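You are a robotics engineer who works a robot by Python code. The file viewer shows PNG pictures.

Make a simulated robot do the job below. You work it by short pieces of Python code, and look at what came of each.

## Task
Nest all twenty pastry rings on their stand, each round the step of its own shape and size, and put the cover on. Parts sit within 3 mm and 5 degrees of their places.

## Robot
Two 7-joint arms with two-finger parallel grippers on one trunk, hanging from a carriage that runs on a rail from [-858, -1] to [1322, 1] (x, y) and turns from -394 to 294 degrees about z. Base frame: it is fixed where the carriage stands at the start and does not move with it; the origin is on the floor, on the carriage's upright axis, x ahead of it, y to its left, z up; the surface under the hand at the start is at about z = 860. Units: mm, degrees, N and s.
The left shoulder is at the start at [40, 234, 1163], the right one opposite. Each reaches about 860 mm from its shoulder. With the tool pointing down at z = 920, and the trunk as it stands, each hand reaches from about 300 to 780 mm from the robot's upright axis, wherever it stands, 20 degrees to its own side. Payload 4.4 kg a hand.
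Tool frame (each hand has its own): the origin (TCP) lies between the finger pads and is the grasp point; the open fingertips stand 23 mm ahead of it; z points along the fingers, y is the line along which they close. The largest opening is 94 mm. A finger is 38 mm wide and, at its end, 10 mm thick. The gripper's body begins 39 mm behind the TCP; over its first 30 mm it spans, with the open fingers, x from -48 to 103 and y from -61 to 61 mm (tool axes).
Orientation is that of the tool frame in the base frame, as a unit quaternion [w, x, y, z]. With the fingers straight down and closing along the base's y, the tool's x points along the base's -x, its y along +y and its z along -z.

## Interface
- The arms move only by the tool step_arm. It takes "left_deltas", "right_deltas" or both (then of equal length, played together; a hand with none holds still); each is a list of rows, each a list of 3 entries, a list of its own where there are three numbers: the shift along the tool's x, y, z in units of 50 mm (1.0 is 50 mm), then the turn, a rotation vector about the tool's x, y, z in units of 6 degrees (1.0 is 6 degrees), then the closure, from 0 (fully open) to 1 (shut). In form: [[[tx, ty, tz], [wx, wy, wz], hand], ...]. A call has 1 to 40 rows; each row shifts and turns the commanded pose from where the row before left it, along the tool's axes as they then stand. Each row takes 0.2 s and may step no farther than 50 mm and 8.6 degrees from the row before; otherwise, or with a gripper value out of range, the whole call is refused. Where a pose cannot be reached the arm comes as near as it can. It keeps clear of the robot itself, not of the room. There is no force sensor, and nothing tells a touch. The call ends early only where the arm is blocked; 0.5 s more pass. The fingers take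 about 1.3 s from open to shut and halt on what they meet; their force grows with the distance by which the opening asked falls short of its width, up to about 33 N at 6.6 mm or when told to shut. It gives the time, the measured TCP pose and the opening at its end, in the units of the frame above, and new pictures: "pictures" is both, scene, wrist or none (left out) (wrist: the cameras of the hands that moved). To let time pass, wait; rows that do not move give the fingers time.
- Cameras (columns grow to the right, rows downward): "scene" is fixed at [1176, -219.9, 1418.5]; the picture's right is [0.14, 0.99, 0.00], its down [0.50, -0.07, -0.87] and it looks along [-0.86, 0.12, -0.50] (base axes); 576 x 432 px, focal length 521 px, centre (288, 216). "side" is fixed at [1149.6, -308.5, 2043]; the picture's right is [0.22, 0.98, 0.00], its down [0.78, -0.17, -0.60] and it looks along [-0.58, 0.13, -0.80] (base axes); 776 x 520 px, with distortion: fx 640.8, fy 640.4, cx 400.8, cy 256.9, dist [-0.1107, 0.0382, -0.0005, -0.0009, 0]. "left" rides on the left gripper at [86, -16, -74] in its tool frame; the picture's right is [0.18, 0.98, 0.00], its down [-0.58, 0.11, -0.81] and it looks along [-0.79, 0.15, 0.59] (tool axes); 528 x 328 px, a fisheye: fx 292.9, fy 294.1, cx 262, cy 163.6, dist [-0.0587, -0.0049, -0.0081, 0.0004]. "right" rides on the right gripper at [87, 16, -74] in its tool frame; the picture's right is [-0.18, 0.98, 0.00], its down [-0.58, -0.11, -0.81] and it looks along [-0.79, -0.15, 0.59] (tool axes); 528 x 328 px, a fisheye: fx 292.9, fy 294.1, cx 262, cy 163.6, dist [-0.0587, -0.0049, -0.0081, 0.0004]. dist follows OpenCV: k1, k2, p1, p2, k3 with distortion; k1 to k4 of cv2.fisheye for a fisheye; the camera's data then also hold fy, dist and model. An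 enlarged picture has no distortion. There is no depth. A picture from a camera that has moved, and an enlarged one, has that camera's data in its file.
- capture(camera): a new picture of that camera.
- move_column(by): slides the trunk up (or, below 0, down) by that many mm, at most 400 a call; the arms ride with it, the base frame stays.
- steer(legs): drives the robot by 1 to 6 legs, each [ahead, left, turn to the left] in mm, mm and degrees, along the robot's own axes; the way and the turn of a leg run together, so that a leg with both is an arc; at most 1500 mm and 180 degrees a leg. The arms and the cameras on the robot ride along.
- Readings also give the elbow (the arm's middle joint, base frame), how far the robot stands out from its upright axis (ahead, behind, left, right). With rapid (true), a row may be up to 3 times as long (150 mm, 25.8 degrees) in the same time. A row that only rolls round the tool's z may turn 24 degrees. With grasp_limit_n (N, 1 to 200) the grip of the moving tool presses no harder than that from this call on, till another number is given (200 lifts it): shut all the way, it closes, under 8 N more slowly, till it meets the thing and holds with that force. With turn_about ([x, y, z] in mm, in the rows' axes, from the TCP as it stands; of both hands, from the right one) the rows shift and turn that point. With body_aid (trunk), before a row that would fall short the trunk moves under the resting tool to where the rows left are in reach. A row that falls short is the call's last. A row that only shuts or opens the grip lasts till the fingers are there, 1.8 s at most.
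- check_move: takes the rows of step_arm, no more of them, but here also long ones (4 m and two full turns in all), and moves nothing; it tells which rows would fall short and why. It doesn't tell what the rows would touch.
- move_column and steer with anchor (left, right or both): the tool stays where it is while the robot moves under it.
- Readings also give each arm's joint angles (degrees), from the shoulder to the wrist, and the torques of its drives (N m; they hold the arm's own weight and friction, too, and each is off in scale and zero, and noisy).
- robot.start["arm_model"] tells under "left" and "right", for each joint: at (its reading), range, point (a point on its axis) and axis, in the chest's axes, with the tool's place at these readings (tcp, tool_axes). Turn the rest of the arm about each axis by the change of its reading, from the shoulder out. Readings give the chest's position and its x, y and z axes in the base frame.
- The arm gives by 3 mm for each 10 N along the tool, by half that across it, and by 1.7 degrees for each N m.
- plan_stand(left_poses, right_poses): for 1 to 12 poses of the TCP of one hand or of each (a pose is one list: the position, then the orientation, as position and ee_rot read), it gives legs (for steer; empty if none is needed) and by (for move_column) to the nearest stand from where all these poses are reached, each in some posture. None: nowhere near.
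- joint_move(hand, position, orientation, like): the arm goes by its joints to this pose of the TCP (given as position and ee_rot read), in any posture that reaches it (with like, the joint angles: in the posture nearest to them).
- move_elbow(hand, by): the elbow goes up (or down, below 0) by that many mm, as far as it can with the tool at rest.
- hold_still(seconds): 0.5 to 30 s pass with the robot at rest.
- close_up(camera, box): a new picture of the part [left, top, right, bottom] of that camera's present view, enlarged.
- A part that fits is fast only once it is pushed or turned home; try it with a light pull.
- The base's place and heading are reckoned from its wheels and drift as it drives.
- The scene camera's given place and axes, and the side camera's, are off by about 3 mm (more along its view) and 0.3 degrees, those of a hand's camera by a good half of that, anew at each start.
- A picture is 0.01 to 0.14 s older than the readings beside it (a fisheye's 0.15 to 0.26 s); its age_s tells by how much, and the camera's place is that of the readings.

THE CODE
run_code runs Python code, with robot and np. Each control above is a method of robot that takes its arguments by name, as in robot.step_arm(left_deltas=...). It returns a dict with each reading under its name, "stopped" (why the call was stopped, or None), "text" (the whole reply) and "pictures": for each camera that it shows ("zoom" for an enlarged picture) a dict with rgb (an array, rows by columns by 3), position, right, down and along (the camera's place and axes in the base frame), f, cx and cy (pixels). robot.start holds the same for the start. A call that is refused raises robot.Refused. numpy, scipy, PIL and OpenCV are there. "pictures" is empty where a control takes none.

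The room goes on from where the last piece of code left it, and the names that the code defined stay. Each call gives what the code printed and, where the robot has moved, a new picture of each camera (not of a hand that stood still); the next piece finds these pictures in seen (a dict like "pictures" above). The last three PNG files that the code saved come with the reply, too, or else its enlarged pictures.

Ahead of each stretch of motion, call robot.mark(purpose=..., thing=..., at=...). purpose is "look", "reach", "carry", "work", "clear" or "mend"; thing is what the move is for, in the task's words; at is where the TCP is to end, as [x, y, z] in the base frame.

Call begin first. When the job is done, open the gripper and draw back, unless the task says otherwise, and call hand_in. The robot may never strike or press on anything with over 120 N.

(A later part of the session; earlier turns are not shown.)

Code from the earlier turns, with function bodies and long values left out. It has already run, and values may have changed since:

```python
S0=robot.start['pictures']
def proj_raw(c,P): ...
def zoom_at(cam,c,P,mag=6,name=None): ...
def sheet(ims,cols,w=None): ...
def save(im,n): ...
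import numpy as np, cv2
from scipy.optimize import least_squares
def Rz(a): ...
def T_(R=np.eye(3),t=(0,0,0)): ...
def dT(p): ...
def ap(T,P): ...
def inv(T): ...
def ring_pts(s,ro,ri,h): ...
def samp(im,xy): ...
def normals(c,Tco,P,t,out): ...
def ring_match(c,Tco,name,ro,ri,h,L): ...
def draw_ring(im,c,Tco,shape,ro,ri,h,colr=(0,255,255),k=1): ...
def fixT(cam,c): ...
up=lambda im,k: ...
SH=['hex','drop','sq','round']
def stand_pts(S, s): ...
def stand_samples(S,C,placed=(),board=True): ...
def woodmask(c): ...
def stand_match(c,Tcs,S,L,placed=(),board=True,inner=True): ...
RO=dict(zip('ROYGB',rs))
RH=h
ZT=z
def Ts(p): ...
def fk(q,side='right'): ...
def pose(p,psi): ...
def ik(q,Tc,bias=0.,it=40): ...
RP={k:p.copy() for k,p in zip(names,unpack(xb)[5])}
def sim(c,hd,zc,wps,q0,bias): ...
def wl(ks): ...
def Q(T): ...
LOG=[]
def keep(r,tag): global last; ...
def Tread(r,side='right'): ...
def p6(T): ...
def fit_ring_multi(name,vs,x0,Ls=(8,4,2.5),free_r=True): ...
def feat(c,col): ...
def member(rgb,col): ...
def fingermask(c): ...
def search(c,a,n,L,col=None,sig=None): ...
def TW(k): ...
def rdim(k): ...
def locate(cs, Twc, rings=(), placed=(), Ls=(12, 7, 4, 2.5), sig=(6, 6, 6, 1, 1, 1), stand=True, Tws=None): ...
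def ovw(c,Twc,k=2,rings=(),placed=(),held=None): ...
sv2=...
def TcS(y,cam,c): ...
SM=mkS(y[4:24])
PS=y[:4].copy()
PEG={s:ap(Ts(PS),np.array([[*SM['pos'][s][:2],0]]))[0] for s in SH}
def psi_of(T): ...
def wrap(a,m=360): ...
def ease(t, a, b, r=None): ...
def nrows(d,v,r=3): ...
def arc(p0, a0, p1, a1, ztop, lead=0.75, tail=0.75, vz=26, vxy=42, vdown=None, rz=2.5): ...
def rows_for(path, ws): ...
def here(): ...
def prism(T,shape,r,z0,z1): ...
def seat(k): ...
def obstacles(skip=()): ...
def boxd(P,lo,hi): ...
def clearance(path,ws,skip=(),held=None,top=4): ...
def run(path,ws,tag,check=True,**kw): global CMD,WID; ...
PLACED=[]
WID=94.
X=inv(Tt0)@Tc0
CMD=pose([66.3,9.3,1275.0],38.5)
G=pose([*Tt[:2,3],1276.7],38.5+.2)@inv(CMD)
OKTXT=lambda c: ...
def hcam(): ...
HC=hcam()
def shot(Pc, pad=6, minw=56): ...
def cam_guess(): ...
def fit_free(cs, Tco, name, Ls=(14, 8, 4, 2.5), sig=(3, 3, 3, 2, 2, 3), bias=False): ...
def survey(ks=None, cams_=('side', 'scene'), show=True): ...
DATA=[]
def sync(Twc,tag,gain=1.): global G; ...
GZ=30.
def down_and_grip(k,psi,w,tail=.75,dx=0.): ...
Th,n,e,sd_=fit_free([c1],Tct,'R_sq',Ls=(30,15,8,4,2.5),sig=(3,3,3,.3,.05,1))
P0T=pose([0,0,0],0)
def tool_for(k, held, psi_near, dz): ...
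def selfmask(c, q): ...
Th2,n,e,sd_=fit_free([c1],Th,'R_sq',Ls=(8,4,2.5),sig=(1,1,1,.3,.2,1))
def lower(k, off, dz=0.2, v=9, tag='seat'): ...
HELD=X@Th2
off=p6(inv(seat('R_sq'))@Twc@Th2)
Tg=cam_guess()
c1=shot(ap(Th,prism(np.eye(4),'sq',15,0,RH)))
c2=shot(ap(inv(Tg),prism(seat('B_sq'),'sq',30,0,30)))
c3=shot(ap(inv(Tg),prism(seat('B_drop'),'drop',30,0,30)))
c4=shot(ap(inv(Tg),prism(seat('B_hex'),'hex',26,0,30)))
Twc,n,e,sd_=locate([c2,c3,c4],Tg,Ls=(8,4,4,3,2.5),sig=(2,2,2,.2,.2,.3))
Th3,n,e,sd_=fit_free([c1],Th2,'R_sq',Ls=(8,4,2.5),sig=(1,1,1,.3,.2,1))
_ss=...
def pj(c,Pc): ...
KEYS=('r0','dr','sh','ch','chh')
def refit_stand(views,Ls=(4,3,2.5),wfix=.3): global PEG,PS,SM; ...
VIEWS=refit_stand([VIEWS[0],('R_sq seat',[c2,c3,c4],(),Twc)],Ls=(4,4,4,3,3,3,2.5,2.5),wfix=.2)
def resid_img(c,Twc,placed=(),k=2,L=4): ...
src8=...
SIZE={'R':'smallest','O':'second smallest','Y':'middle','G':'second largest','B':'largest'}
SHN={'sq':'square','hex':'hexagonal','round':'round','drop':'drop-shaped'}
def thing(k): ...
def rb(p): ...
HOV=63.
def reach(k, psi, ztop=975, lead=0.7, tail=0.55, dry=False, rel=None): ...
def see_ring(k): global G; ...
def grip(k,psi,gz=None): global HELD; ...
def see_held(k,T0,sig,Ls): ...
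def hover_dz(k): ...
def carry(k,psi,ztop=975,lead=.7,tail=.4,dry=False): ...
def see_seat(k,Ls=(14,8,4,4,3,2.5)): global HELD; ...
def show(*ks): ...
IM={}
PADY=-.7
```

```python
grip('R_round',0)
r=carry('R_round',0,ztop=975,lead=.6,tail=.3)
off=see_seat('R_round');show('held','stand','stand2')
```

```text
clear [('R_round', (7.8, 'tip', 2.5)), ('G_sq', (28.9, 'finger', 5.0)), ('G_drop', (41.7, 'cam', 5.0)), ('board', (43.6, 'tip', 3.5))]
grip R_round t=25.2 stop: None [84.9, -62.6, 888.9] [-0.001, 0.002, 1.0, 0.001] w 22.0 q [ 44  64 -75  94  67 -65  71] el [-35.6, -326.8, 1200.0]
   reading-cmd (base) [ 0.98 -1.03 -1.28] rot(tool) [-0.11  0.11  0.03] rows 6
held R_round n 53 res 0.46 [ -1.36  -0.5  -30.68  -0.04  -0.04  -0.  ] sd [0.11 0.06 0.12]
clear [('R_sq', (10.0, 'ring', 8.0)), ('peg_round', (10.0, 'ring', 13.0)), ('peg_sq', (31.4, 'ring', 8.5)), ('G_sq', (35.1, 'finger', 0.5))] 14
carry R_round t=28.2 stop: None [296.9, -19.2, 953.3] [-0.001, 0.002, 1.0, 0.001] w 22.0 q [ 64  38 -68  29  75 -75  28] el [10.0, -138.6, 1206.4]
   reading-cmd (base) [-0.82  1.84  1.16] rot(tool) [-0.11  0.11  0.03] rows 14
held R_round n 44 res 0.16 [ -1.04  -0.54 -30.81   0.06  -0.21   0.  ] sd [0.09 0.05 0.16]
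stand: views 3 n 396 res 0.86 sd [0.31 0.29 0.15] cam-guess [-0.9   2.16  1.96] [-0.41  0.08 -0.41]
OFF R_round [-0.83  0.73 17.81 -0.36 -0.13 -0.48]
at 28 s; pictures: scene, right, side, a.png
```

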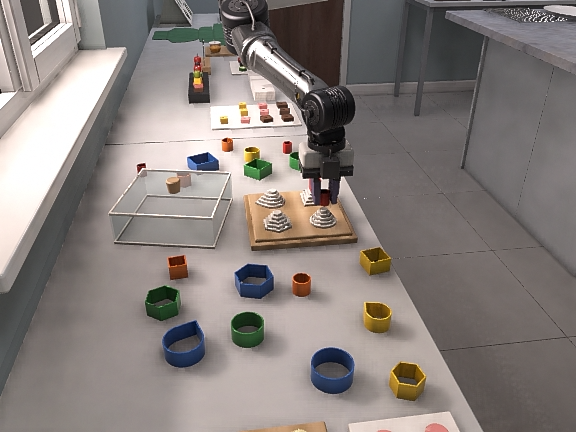

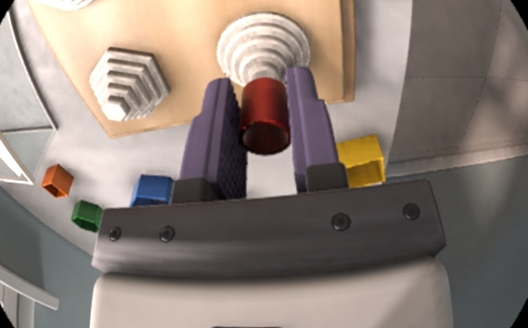

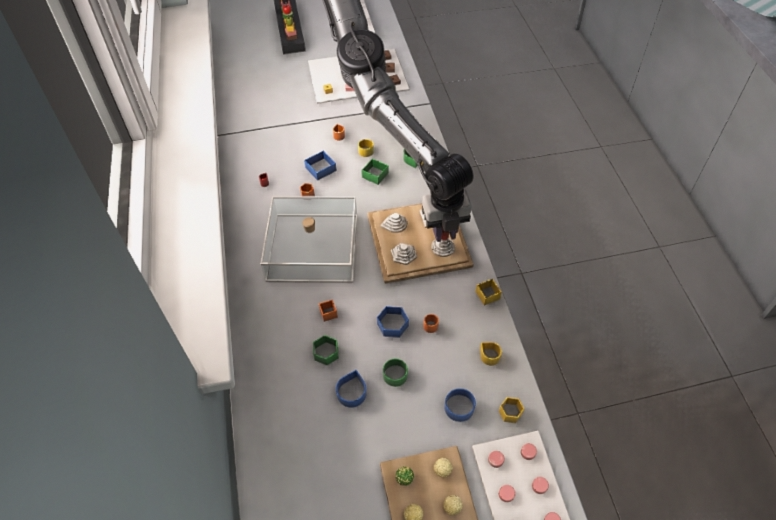

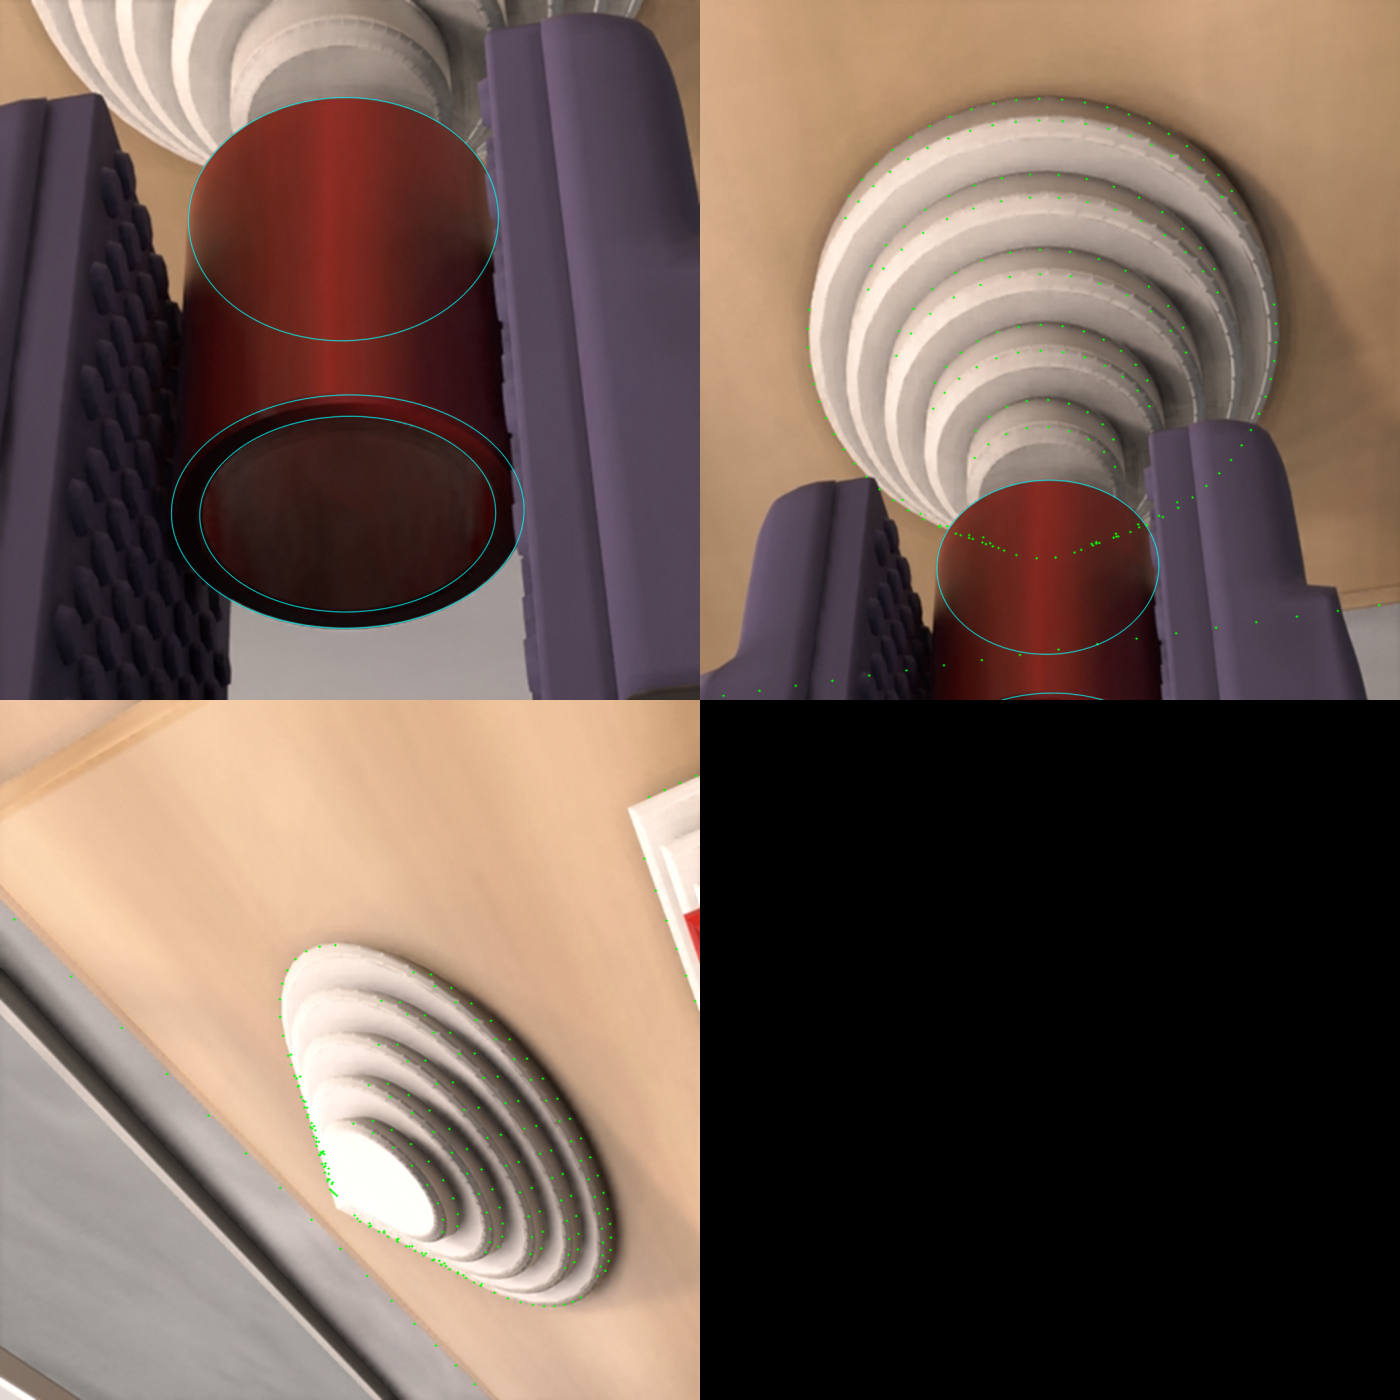

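```python
_j=open('job.py').read()
_j=_j.replace("    off=p6(inv(seat(k))@Twc@Th);print('stand:","    o1=p6(inv(seat(k))@Twc@Th);Twc,n1,e1,sd1=locate(cs[:1],Twc,placed=tuple(PLACED),Ls=(5,4,3),sig=(.7,.7,.3,.02,.02,.05));print('all pegs',o1[:3],'own peg n',n1,'res %.2f'%e1,sd1[:3])\n    off=p6(inv(seat(k))@Twc@Th);print('stand:")
open('job.py','w').write(_j);exec(_j)
off=see_seat('R_round')
robot.mark(purpose='carry',thing=thing('R_round'),at=rb(tool_for('R_round',HELD,0,0)[0]))
r=lower('R_round',off,dz=0)
off=see_seat('R_round',Ls=(8,4,4,3));show('held','stand')
```

```text
held R_round n 42 res 0.16 [ -1.08  -0.52 -30.75   0.1   -0.25   0.  ] sd [0.08 0.05 0.14]
all pegs [-0.83  0.63 17.87] own peg n 158 res 0.86 [0.1  0.1  0.17]
stand: views 3 n 400 res 0.83 sd [0.28 0.25 0.15] cam-guess [ 0.37  0.84 -0.21] [-0.36  0.07 -0.4 ]
OFF R_round [-0.69  0.51 17.64 -0.26 -0.18 -0.48]
seat R_round t=29.6 stop: None [298.2, -21.5, 934.4] [-0.001, 0.002, 1.0, 0.002] w 22.0 q [ 64  34 -67  21  75 -73  24] el [3.3, -117.5, 1201.9]
   reading-cmd (base) [-0.21  0.05 -0.09] rot(tool) [-0.23  0.11  0.03] rows 5
held R_round n 57 res 0.23 [ -2.59  -0.57 -28.98  -0.84   0.97  -0.  ] sd [0.08 0.08 0.23]
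all pegs [-1.    0.91  0.77] own peg n 118 res 1.89 [0.14 0.1  0.23]
stand: views 3 n 345 res 1.40 sd [0.19 0.18 0.12] cam-guess [ 0.86  2.67 -1.04] [-1.04  0.13 -0.19]
OFF R_round [-0.91  0.64  0.8  -1.88  1.11 -0.27]
Traceback (most recent call last):
  File "code30", line 8, in <module>
    off=see_seat('R_round',Ls=(8,4,4,3));show('held','stand')
AssertionError
at 30 s; pictures: scene, right, side, 162_zoom.png, 163_zoom.png, 164_zoom.png
```

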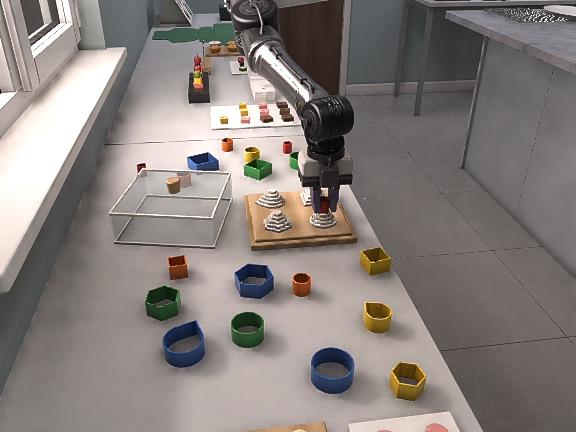

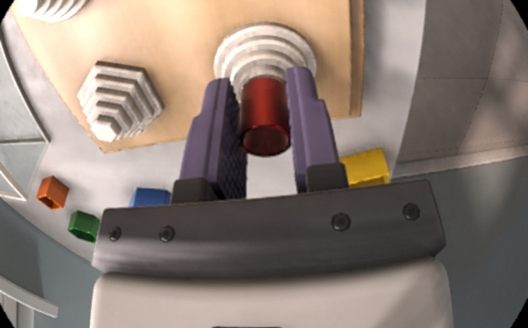

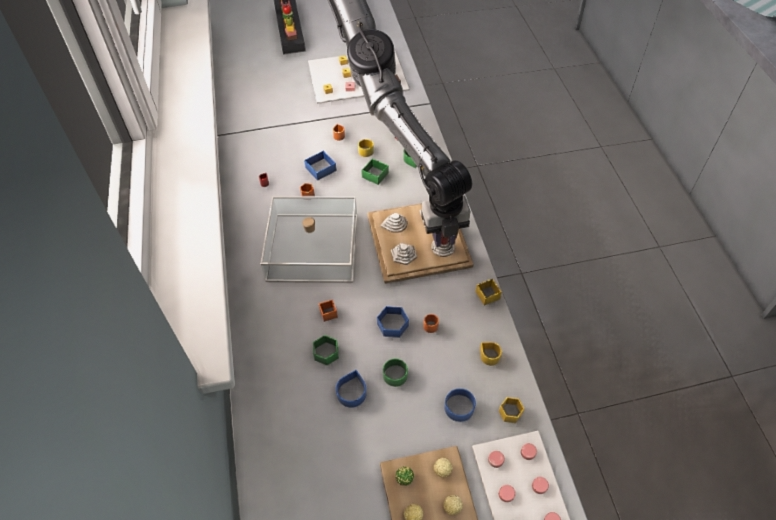

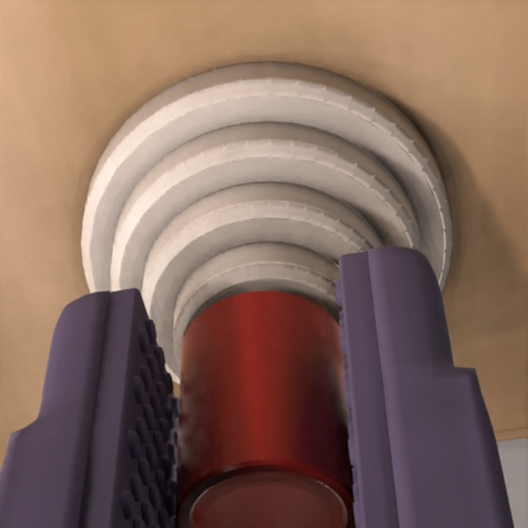

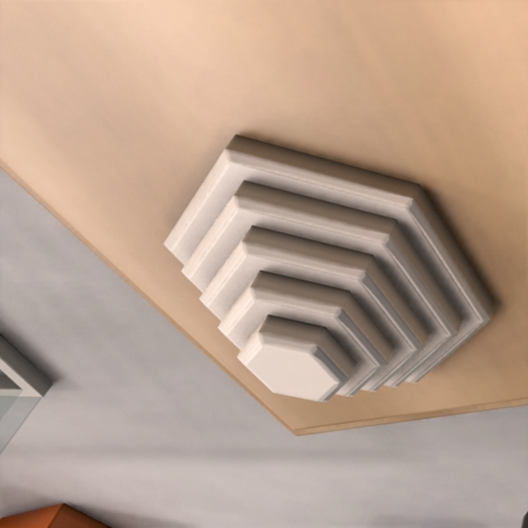

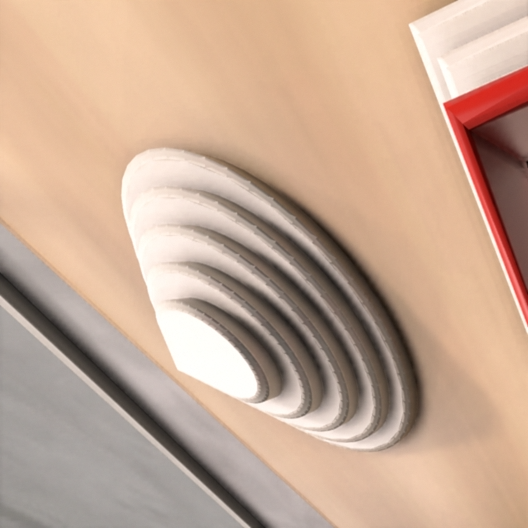

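```python
k='R_round'
Th=inv(X)@HELD
c=shot(ap(Th,prism(np.eye(4),k[2:],RO[k[0]]+3,0,RH)))
def ring_resid(c,T,k,L=8):
    im=up(c['rgb'],2).copy();im=np.clip(255*(im/255.)**.6,0,255).astype(np.uint8);draw_ring(im,c,T,k[2:],*rdim(k),k=2);s,q,n,N=ring_match(c,T,k,*rdim(k),L)
    for p in q: cv2.circle(im,tuple(((p+.5)*2-.5).astype(int).tolist()),3,(255,255,0),-1)
    return im
Tprev=inv(X)@inv(P0T)@T_(t=(-1.08,-.52,-30.75))
save(sheet([ring_resid(c,Th,k),ring_resid(c,Tprev,k)],2,800),'a')
t,cs,pl,T=VIEWS[-1]
save(sheet([resid_img(c_,T,pl) for c_ in cs[:2]]+[ovw(c_,T,placed=pl) for c_ in cs[:2]],2,750),'b')
```

```text
at 30 s; pictures: a.png, b.png
```

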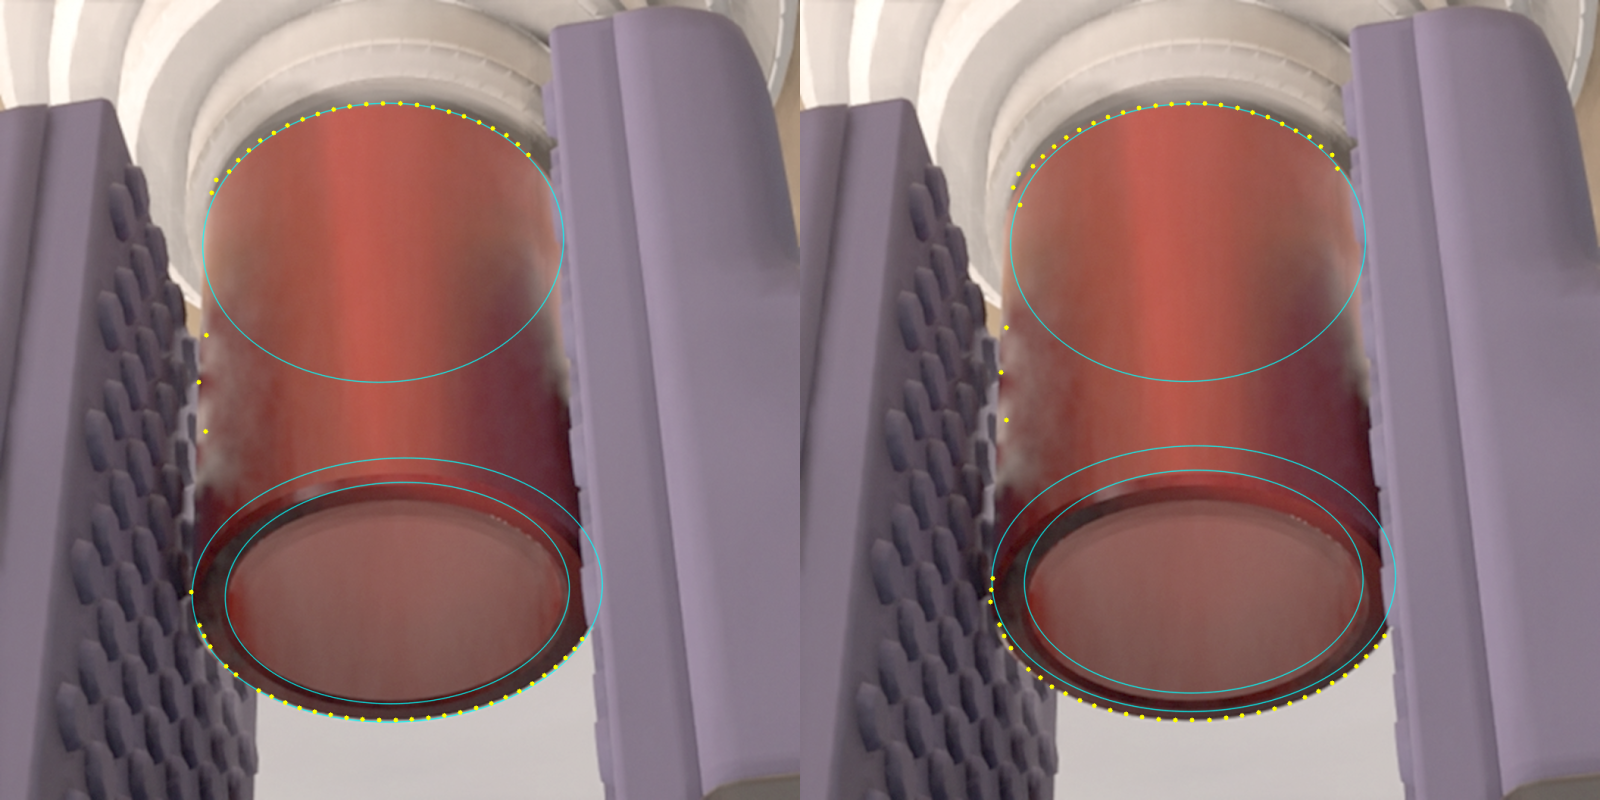

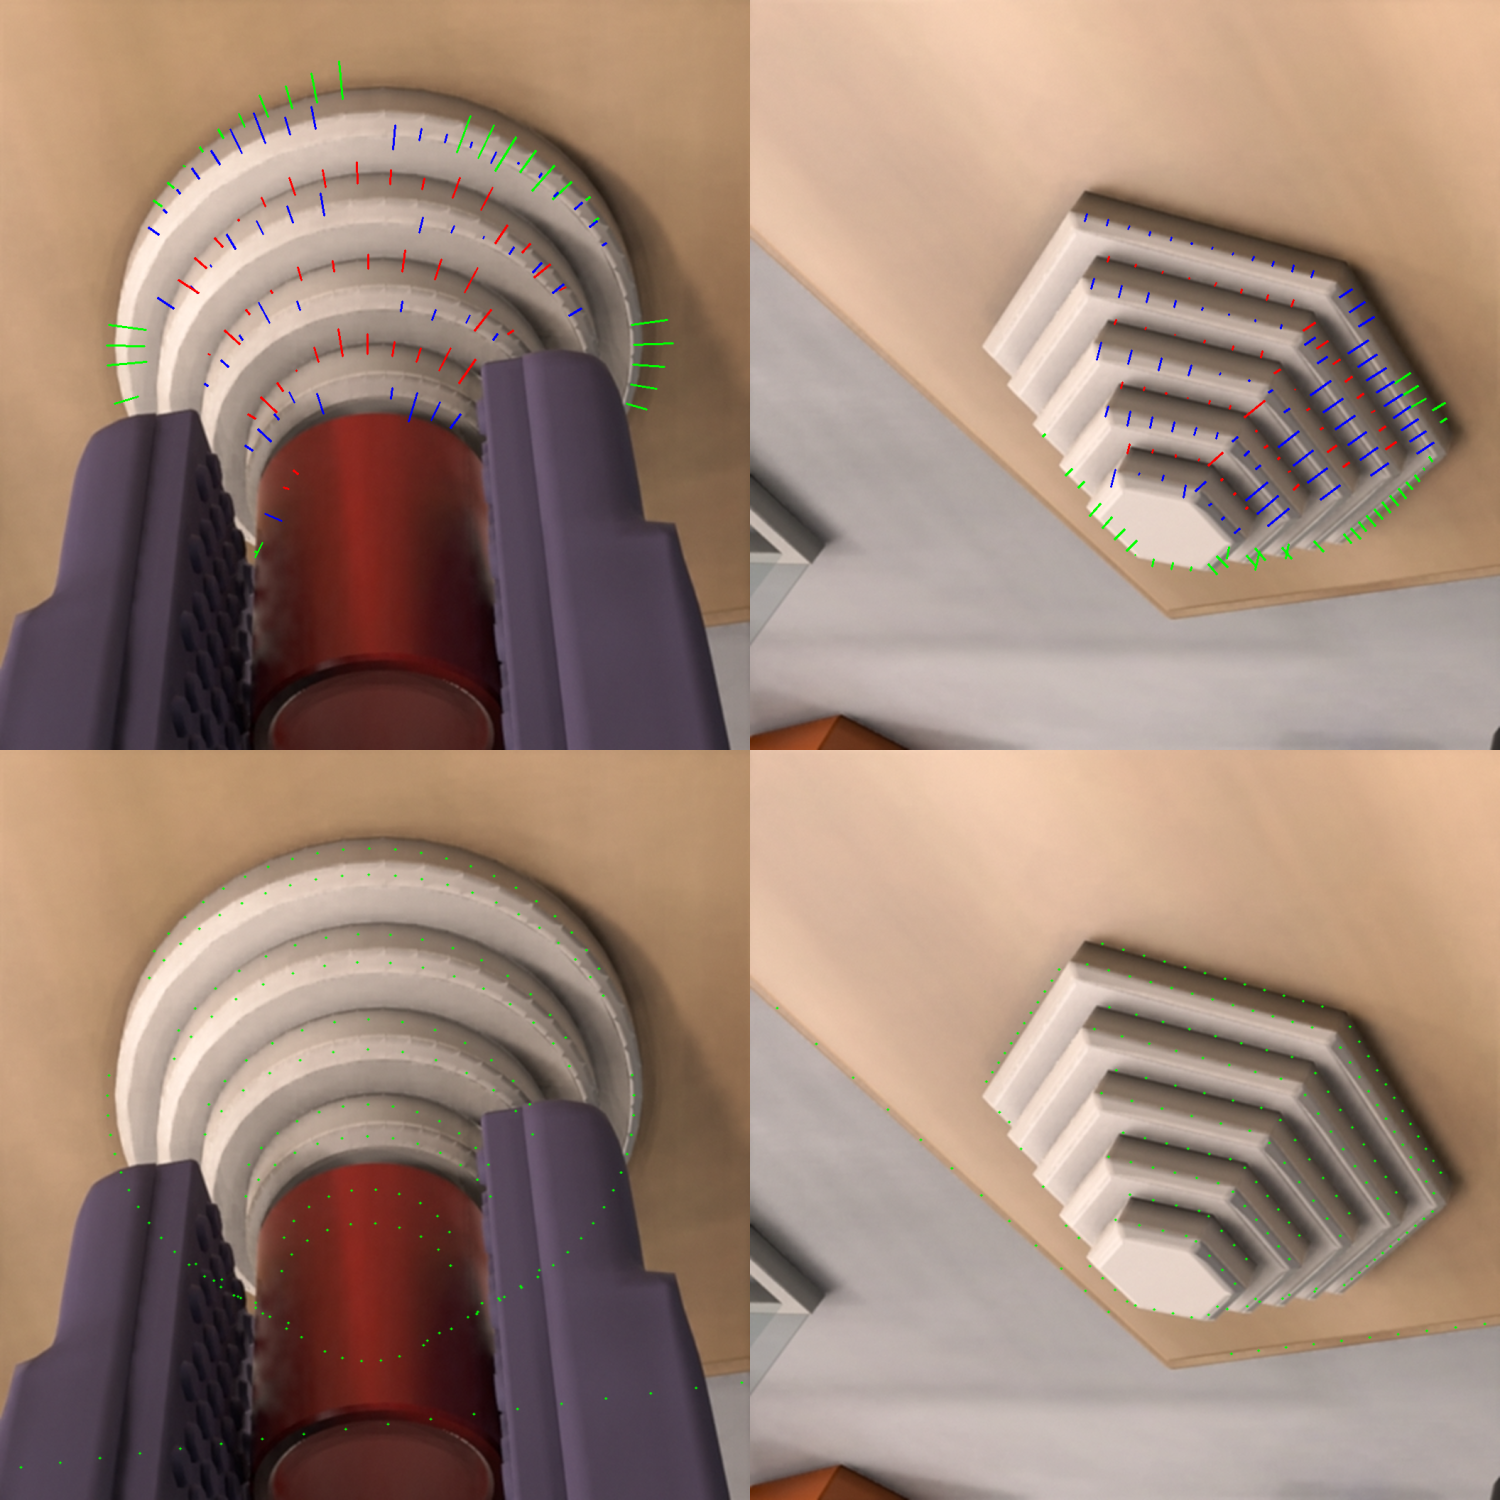

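```python
src9=r'''
def coarse(c,Twc,placed,shape,held=None,R=3.5,st=.2):
    # slide the camera across the line of sight till the peg's edges match best
    woodmask(c);Tcs=inv(Twc)@Ts(PS);s=stand_samples(SM,inv(Tcs)[:3,3],placed,False);i=SH.index(shape);s=s[(s[:,0]>=5*i)&(s[:,0]<5*i+5)]
    P=stand_pts(SM,s);a,n=normals(c,Tcs,P,s[:,4:7],s[:,7:10])
    k=(a.min(1)>8)&(a.max(1)<520);s,P,a,n=s[k],P[k],a[k],n[k]
    k=samp(cv2.dilate(c['bad'],np.ones((15,15))),a[None])[0]<.1;s,P,a,n=s[k],P[k],a[k],n[k]
    im=np.log(cv2.GaussianBlur(c['rgb'].astype(np.float32),(0,0),1.3)+12);lum=im.mean(2);chrom=im[...,0]-im[...,2]
    gr=lambda f:(cv2.Sobel(f,-1,1,0)/8,cv2.Sobel(f,-1,0,1)/8);gl,gc=gr(lum),gr(chrom)
    Pc=ap(Tcs,P);v=Pc.mean(0);v/=np.linalg.norm(v);e1=np.cross([0,1,0],v);e1/=np.linalg.norm(e1);e2=np.cross(v,e1)
    g=np.arange(-R,R+.01,st);D=np.array([e1*x+e2*y for x in g for y in g]);U=np.array([pj(c,Pc+d) for d in D])
    dl=samp(gl[0],U)*n[:,0]+samp(gl[1],U)*n[:,1];dc=samp(gc[0],U)*n[:,0]+samp(gc[1],U)*n[:,1];t=s[:,10]
    f=np.where(t==0,np.tanh(dl/.03),np.where(t==4,np.tanh(-dl/.03),np.tanh(dc/.025)*.7+np.tanh(abs(dl)/.04)*.5))
    sc=f.mean(1);j=sc.argmax();far=np.linalg.norm(D-D[j],axis=1)>1
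    T=Twc.copy();T[:3,3]-=Twc[:3,:3]@D[j];return T,sc[j],sc[far].max(),len(s)
'''
open('vis9.py','w').write(src9);exec(src9)
Tg=cam_guess();t,cs,pl,T=VIEWS[-1]
T1,s1,s2,n=coarse(cs[0],Tg,pl,'round');print(T1[:3,3]-Tg[:3,3],s1,s2,n)
T2,n,e,sd_=locate(cs,T1,placed=pl,Ls=(4,3,3,2.5),sig=(1,1,1,.05,.05,.15));print(n,e,T2[:3,3]-Tg[:3,3],p6(T2@inv(Tg))[3:])
T3,n,e,sd_=locate(cs[:1],T2,placed=pl,Ls=(3,2.5),sig=(.7,.7,.3,.02,.02,.05));print(n,e,T3[:3,3]-Tg[:3,3])
Thf,n,e,sd_=fit_free([c],Th@dT([1,0,-1,0,2,0]),k,Ls=(8,4,2.5),sig=(2,.5,2,.25,5,1));print(n,e,p6(P0T@X@Thf),p6(inv(seat(k))@T3@Thf))
VIEWS[-1]=(t,cs,pl,T3)
save(sheet([resid_img(cs[0],T3,pl),ring_resid(c,Thf,k)],2,750),'a')
Tb=T_(Rz(38.48),(-523.8,-.8,1334.3))
for t,l in LOG[2:]:
    F=Tb@fk(l['right_joint angles'])[0];print('%14s'%t,'fk',F[:3,3],'read-fk',l['right_position']-F[:3,3],'chest',l['chest position'],l['right_joint angles'])
print(CMD[:3,3])
for d in DATA: print(d[0],'cmd',d[1][:3,3],'fk-cmd',(Tb@fk(d[3])[0])[:3,3]-d[1][:3,3],'read-cmd',d[2][:3,3]-d[1][:3,3],'vis-cmd',(d[4]@inv(X))[:3,3]-d[1][:3,3])
print('now','fk-cmd',(Tb@fk(last['right_joint angles'])[0])[:3,3]-CMD[:3,3],'vis-cmd',(T3@inv(X))[:3,3]-CMD[:3,3])
```

```text
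[ 0.69 -0.43  0.49] 0.5397066097188685 0.47784401206636684 166
351 0.7591482887118987 [ 1.21 -0.03  0.23] [-0.01  0.12 -0.44]
128 0.5608136518385143 [ 1.26 -0.12  0.18]
56 0.2710410864529573 [ -2.44  -0.67 -29.41  -0.9    2.15  -0.01] [-0.4  -0.78  1.32 -0.9   2.28 -0.52]
      pre R_sq fk [101.8   17.52 930.95] read-fk [ 0.7   0.98 -1.05] chest [-523.4, -0.3, 1333.3] [53.3, 56.0, -76.7, 90.2, 69.7, -72.7, 37.2]
     grip R_sq fk [ 55.3   39.28 889.96] read-fk [ 0.7   0.82 -1.76] chest [-523.4, -0.3, 1333.3] [49.2, 52.3, -78.3, 92.6, 64.0, -70.4, 40.6]
    carry R_sq fk [208.76 -20.75 951.49] read-fk [ 0.34  0.05 -1.99] chest [-523.3, -0.4, 1333.7] [56.6, 53.6, -71.6, 68.9, 75.0, -74.6, 52.4]
     seat R_sq fk [209.47 -20.09 936.05] read-fk [ 0.13  0.69 -1.05] chest [-523.3, -0.4, 1333.7] [55.5, 52.4, -71.6, 66.8, 74.6, -73.0, 51.6]
     open R_sq fk [209.08 -20.14 936.04] read-fk [ 0.62  0.74 -1.14] chest [-523.4, -0.3, 1333.6] [55.5, 52.4, -71.6, 66.8, 74.7, -73.1, 51.5]
 reach R_round fk [ 81.28 -61.51 922.13] read-fk [ 0.82  0.11 -0.13] chest [-522.4, -0.9, 1334.0] [45.6, 66.5, -74.1, 98.6, 68.6, -67.9, 72.6]
  grip R_round fk [ 84.64 -61.49 890.73] read-fk [ 0.26 -1.11 -1.83] chest [-522.4, -0.8, 1334.0] [43.5, 63.9, -74.6, 94.0, 67.4, -65.0, 71.1]
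 carry R_round fk [296.58 -19.99 954.38] read-fk [ 0.32  0.79 -1.08] chest [-522.2, -0.7, 1332.7] [64.2, 37.5, -68.0, 29.0, 75.3, -75.1, 28.2]
  seat R_round fk [297.77 -21.71 937.4 ] read-fk [ 0.43  0.21 -3.  ] chest [-522.1, -0.4, 1332.7] [64.1, 34.0, -67.3, 21.2, 75.4, -72.9, 23.9]
[298.41 -21.55 934.49]
pre R_sq cmd [101.22  18.23 928.97] fk-cmd [ 0.58 -0.71  1.98] read-cmd [1.28 0.27 0.93] vis-cmd [-2.49  2.09  3.41]
grip R_sq cmd [ 55.47  39.14 888.26] fk-cmd [-0.17  0.14  1.7 ] read-cmd [ 0.53  0.96 -0.06] vis-cmd [-0.52  2.52  1.73]
hover R_sq cmd [208.2  -20.92 949.97] fk-cmd [0.55 0.17 1.52] read-cmd [ 0.9   0.22 -0.47] vis-cmd [-0.16  2.63  1.77]
seat R_sq cmd [208.14 -20.09 934.42] fk-cmd [1.33 0.01 1.62] read-cmd [1.46 0.69 0.58] vis-cmd [0.73 2.34 2.52]
R_round cmd [297.72 -21.04 952.14] fk-cmd [-1.14  1.05  2.25] read-cmd [-0.82  1.84  1.16] vis-cmd [-1.96  3.94  3.43]
R_round cmd [297.72 -21.04 952.14] fk-cmd [-1.14  1.05  2.25] read-cmd [-0.82  1.84  1.16] vis-cmd [-1.78  3.68  3.2 ]
now fk-cmd [-0.64 -0.16  2.91] vis-cmd [-0.79  2.85  3.19]
at 30 s; pictures: a.png
```

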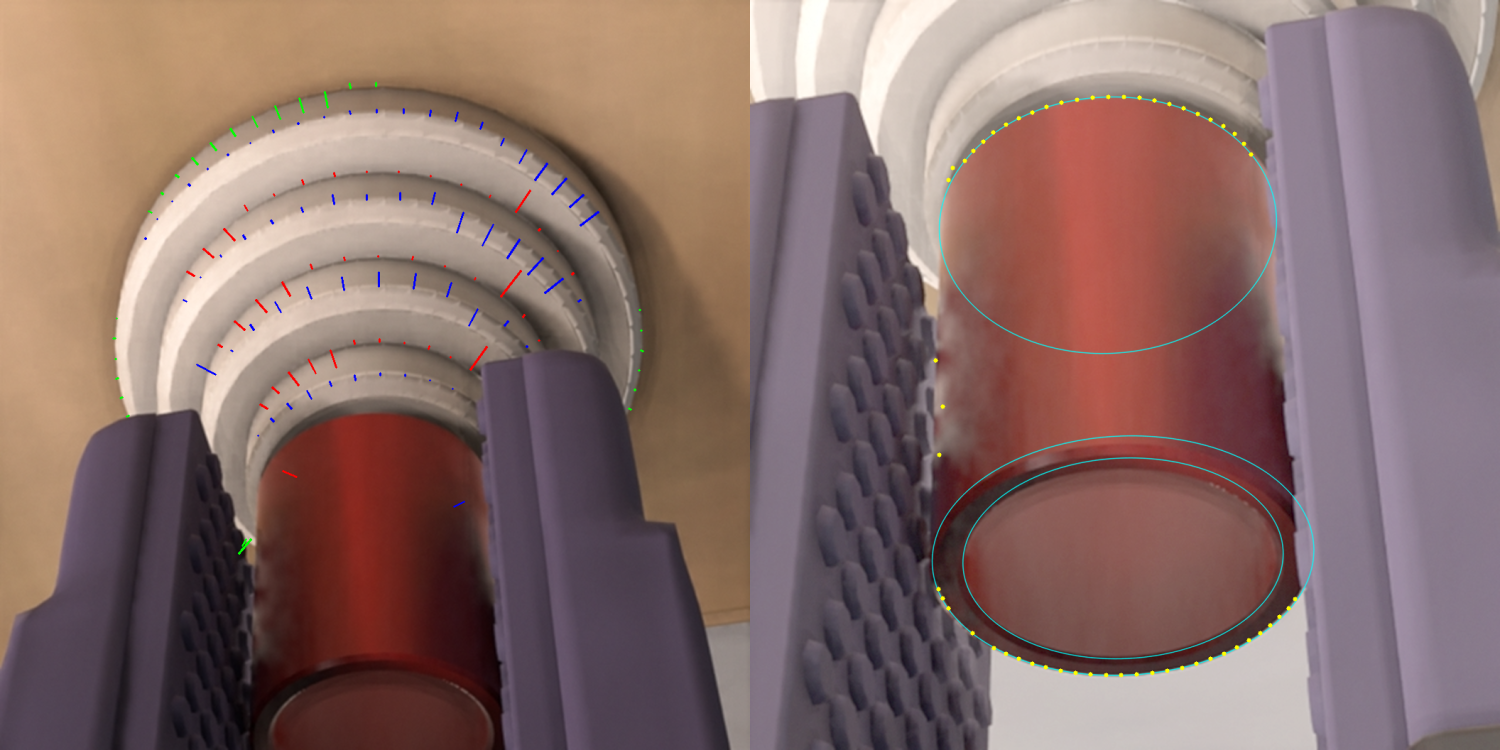

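```python
sync(T3,'seat R_round')
def let_go(k,w=None):
    p0,a0=here();robot.mark(purpose='clear',thing=thing(k),at=rb(p0+[0,0,40]))
    r=run(np.array([[*p0,a0]]),[w or 2*RO[k[0]]+17],'open '+k,check=False);PLACED.append(k);return r
let_go('R_round')
Tg=cam_guess()
c1=shot(ap(inv(Tg),prism(seat('R_round'),'round',14,0,RH)));c2=shot(ap(inv(Tg),prism(seat('B_round'),'round',29,0,24)))
T1,s1,s2,n=coarse(c2,Tg,tuple(PLACED),'round',R=1.5);T3,n,e,sd_=locate([c2],T1,placed=tuple(PLACED),Ls=(3,2.5),sig=(.7,.7,.3,.02,.02,.05));print(n,e,T3[:3,3]-Tg[:3,3])
def fit_size(c,Tco,k,Ls=(14,8,4,2.5)):
    x=np.zeros(5);ro,ri,h=rdim(k)
    for L in Ls:
        Tx=lambda x:Tco@T_(Rz(0 if 'round' in k else x[4]),(x[0],x[1],0))
        s,q,n,N=ring_match(c,Tx(x),k,ro+x[2],ri+x[2],h+x[3],L)
        rv=lambda x:((pj(c,ap(Tx(x),ring_pts(s,ro+x[2],ri+x[2],h+x[3])))-q)*n).sum(1)
        x=least_squares(lambda x:np.r_[rv(x),x*.1],x,loss='soft_l1',f_scale=max(.5,L/5)).x
    return x,len(s),np.median(abs(rv(x))),Tx(x)
x,n,e,Tq=fit_size(c1,inv(T3)@seat('R_round'),'R_round');print('x,y,dr,dh',x,n,e)
Tf,n,e,sd_=fit_free([c1],Tq,'R_round',Ls=(6,3,2.5),sig=(3,3,3,.1,.1,1));print(p6(inv(seat('R_round'))@T3@Tf),n,e)
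ims=[ring_resid(c1,Tf,'R_round',3)]
for kk in('R_round','R_sq'):
  for cam in('scene','side'):
    c=zoom_at(cam,S0[cam],seat(kk)[:3,3]);im=up(c['rgb'],3).copy();Tco=inv(fixT(cam,c))@seat(kk);draw_ring(im,c,Tco,kk[2:],*rdim(kk),k=3)
    u=pj(c,Tco[None,:3,3])[0]*3;ims.append(cv2.getRectSubPix(im,(600,600),tuple(map(float,u))))
save(sheet(ims[:2]+ims[3:],2,700),'a')
```

```text
open R_round t=30.3 stop: None [298.3, -21.3, 934.4] [-0.001, 0.002, 1.0, 0.002] w 39.0 q [ 64  34 -67  21  75 -73  24] el [1.3, -120.5, 1201.3]
   reading-cmd (base) [-0.11  0.25 -0.09] rot(tool) [-0.23  0.11  0.03] rows 1
144 1.0698992824452738 [-0.7  -1.02 -0.53]
x,y,dr,dh [-0.05 -0.18  0.19  0.32  0.  ] 68 0.5151952402761811
[-1.42  0.    1.54 -0.02 -0.    0.  ] 69 0.47745797189763356
at 30 s; pictures: scene, right, side, a.png
```

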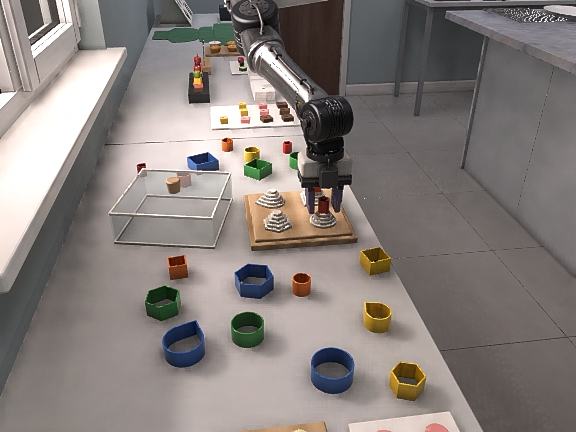

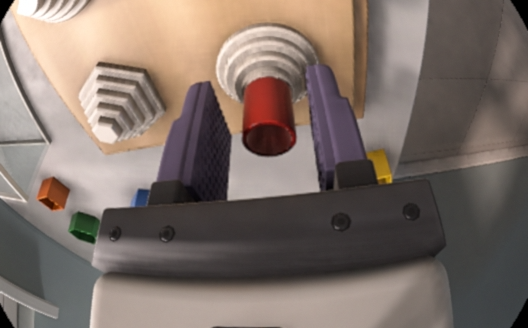

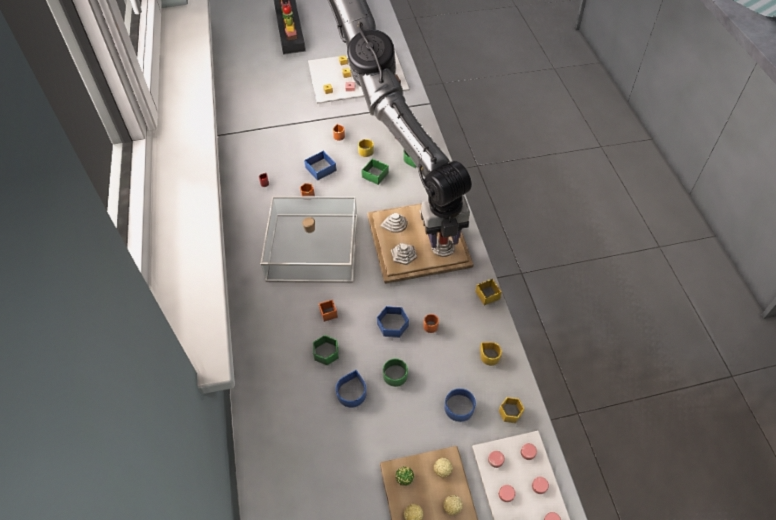

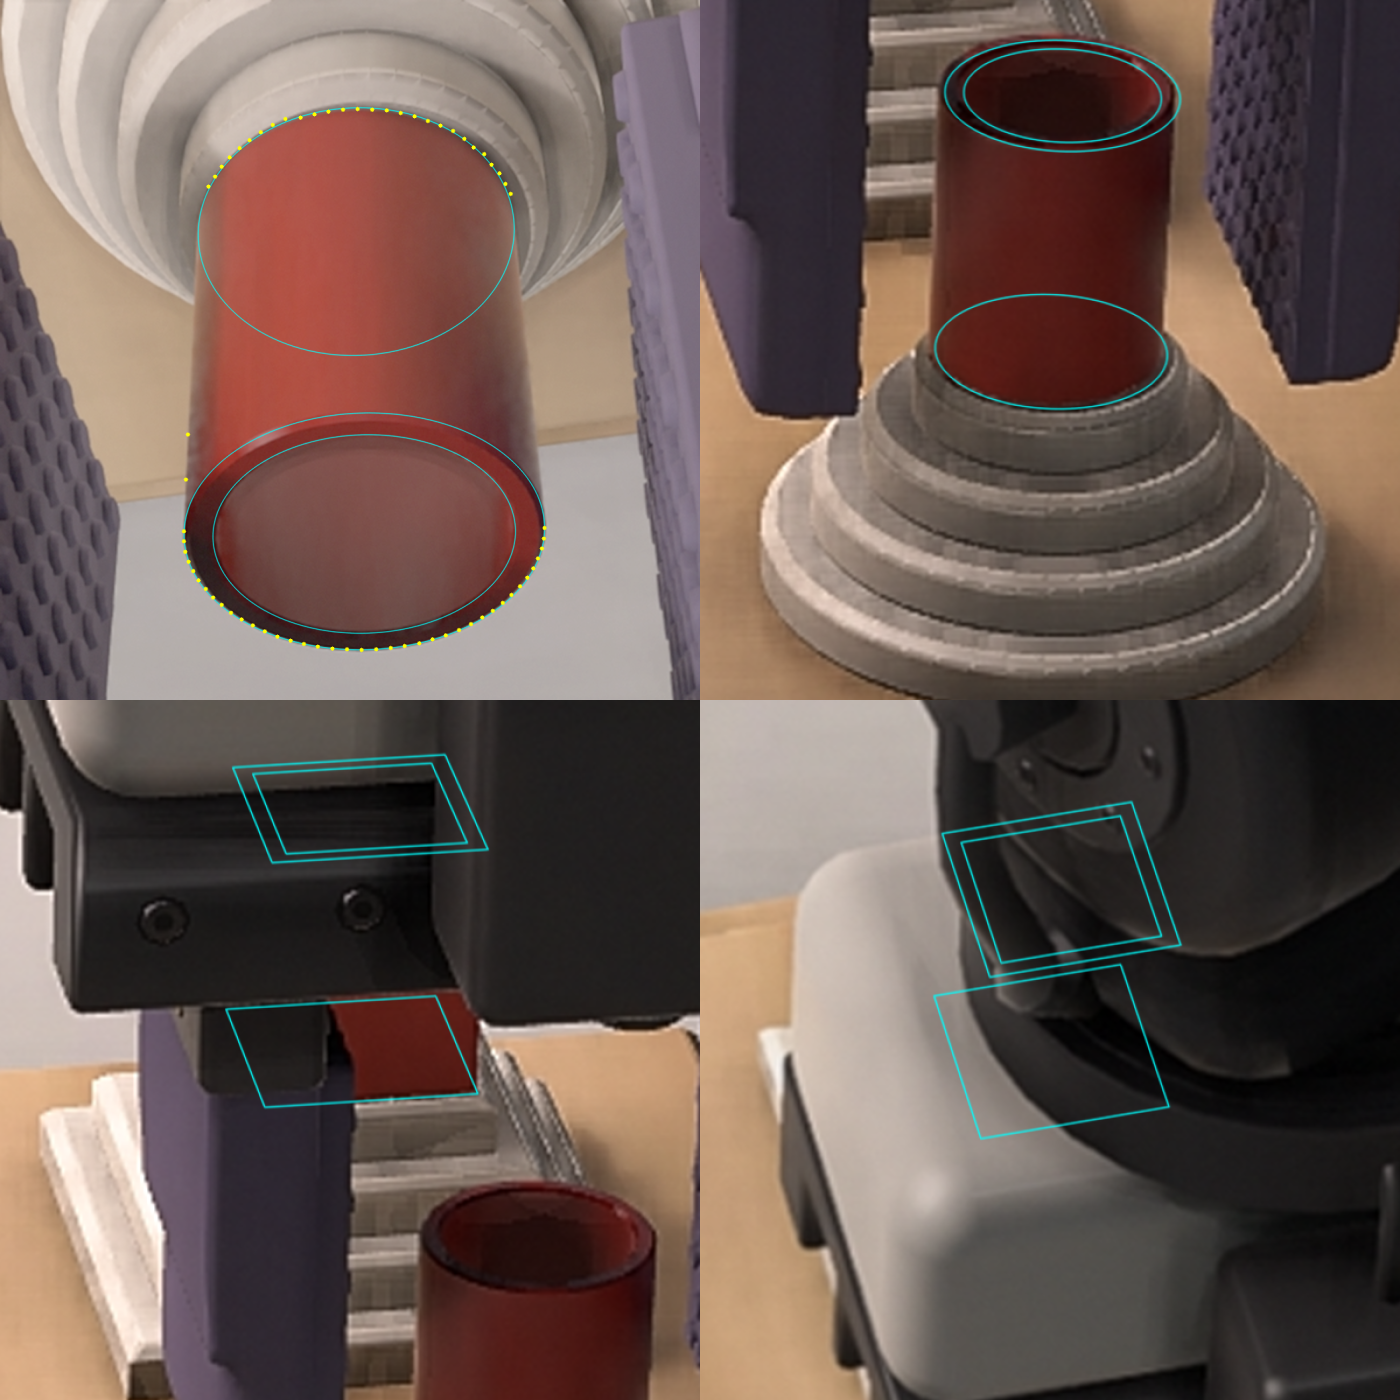

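```python
RO={c:11.08+4.6*i for i,c in enumerate('ROYGB')};RH=27.65;RW=1.85
_j=open('job.py').read()
_j=_j.replace("Twc,n,e,sd_=locate(cs,Tg,placed=tuple(PLACED),Ls=Ls,sig=(2,2,1.5,.1,.1,.3))","T1,s1,s2,n0=coarse(cs[0],Tg,tuple(PLACED),k[2:],R=R);print('coarse',T1[:3,3]-Tg[:3,3],'%.2f %.2f'%(s1,s2),n0)\n    Twc,n,e,sd_=locate(cs,T1,placed=tuple(PLACED),Ls=Ls,sig=(1,1,1,.05,.05,.15))").replace("Ls=(14,8,4,4,3,2.5)):","Ls=(4,3,3,2.5),R=3.5):").replace("Ls=(5,4,3),sig=(.7","Ls=(3,2.5),sig=(.7")
_j=_j.replace("def carry(k,psi,ztop=975,lead=.7,tail=.4,dry=False):","def carry(k,psi,ztop=None,lead=.7,tail=.6,dry=False):").replace("    path=arc(p0,a0,p1,a1,ztop,lead=lead,tail=tail);path=np.r_[path,path[-1:]];w=2","    ztop=ztop or max(978,p1[2]+20)\n    path=arc(p0,a0,p1,a1,ztop,lead=lead,tail=tail);path=np.r_[path,path[-1:]];w=2")
_j=_j.replace("""def reach(k,psi,ztop=975,lead=.7,tail=.55,dry=False,rel=None):""","""def reach(k,psi,ztop=975,lead=.7,tail=.55,dry=False,rel=None,opened=True):""").replace("    if rel:\n        robot.mark","    if rel and not opened:\n        robot.mark").replace("w0=2*RO[rel[0]]+13 if rel else WID","w0=WID")
_j=_j.replace("Th=see_held(k,inv(X)@HELD,(1,.5,.7,.25,.5,1),(8,4,2.5))","Th=see_held(k,inv(X)@HELD,(.7,.5,.4,.25,.5,1),(8,4,2.5))")
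open('job.py','w').write(_j);exec(_j)
G=T_(t=(.3,-.3,-.5))@G
print('G',p6(G))
r=reach('R_hex',26,ztop=976,lead=.7)
d=see_ring('R_hex');show('see')
```

```text
G [-0.56  1.51  2.69  0.    0.    0.2 ]
clear [('R_round', (7.9, 'tip', 2.0)), ('peg_round', (11.0, 'tip', 0.5)), ('R_hex', (15.0, 'tip', 19.0)), ('R_sq', (18.7, 'tip', 6.0))] 19
reach R_hex t=34.2 stop: None [-107.8, -34.6, 921.5] [0.002, -0.22, 0.975, -0.002] w 39.0 q [ 39  65 -81 128  49 -75  80] el [-48.5, -336.3, 1190.2]
   reading-cmd (base) [ 1.06 -0.92 -0.49] rot(tool) [ 0.27 -0.17  0.37] rows 19
see R_hex n 72 res 0.23 off(world) [ 3.37  0.25 -2.41] yaw 0.8
at 34 s; pictures: scene, right, side, a.png
```

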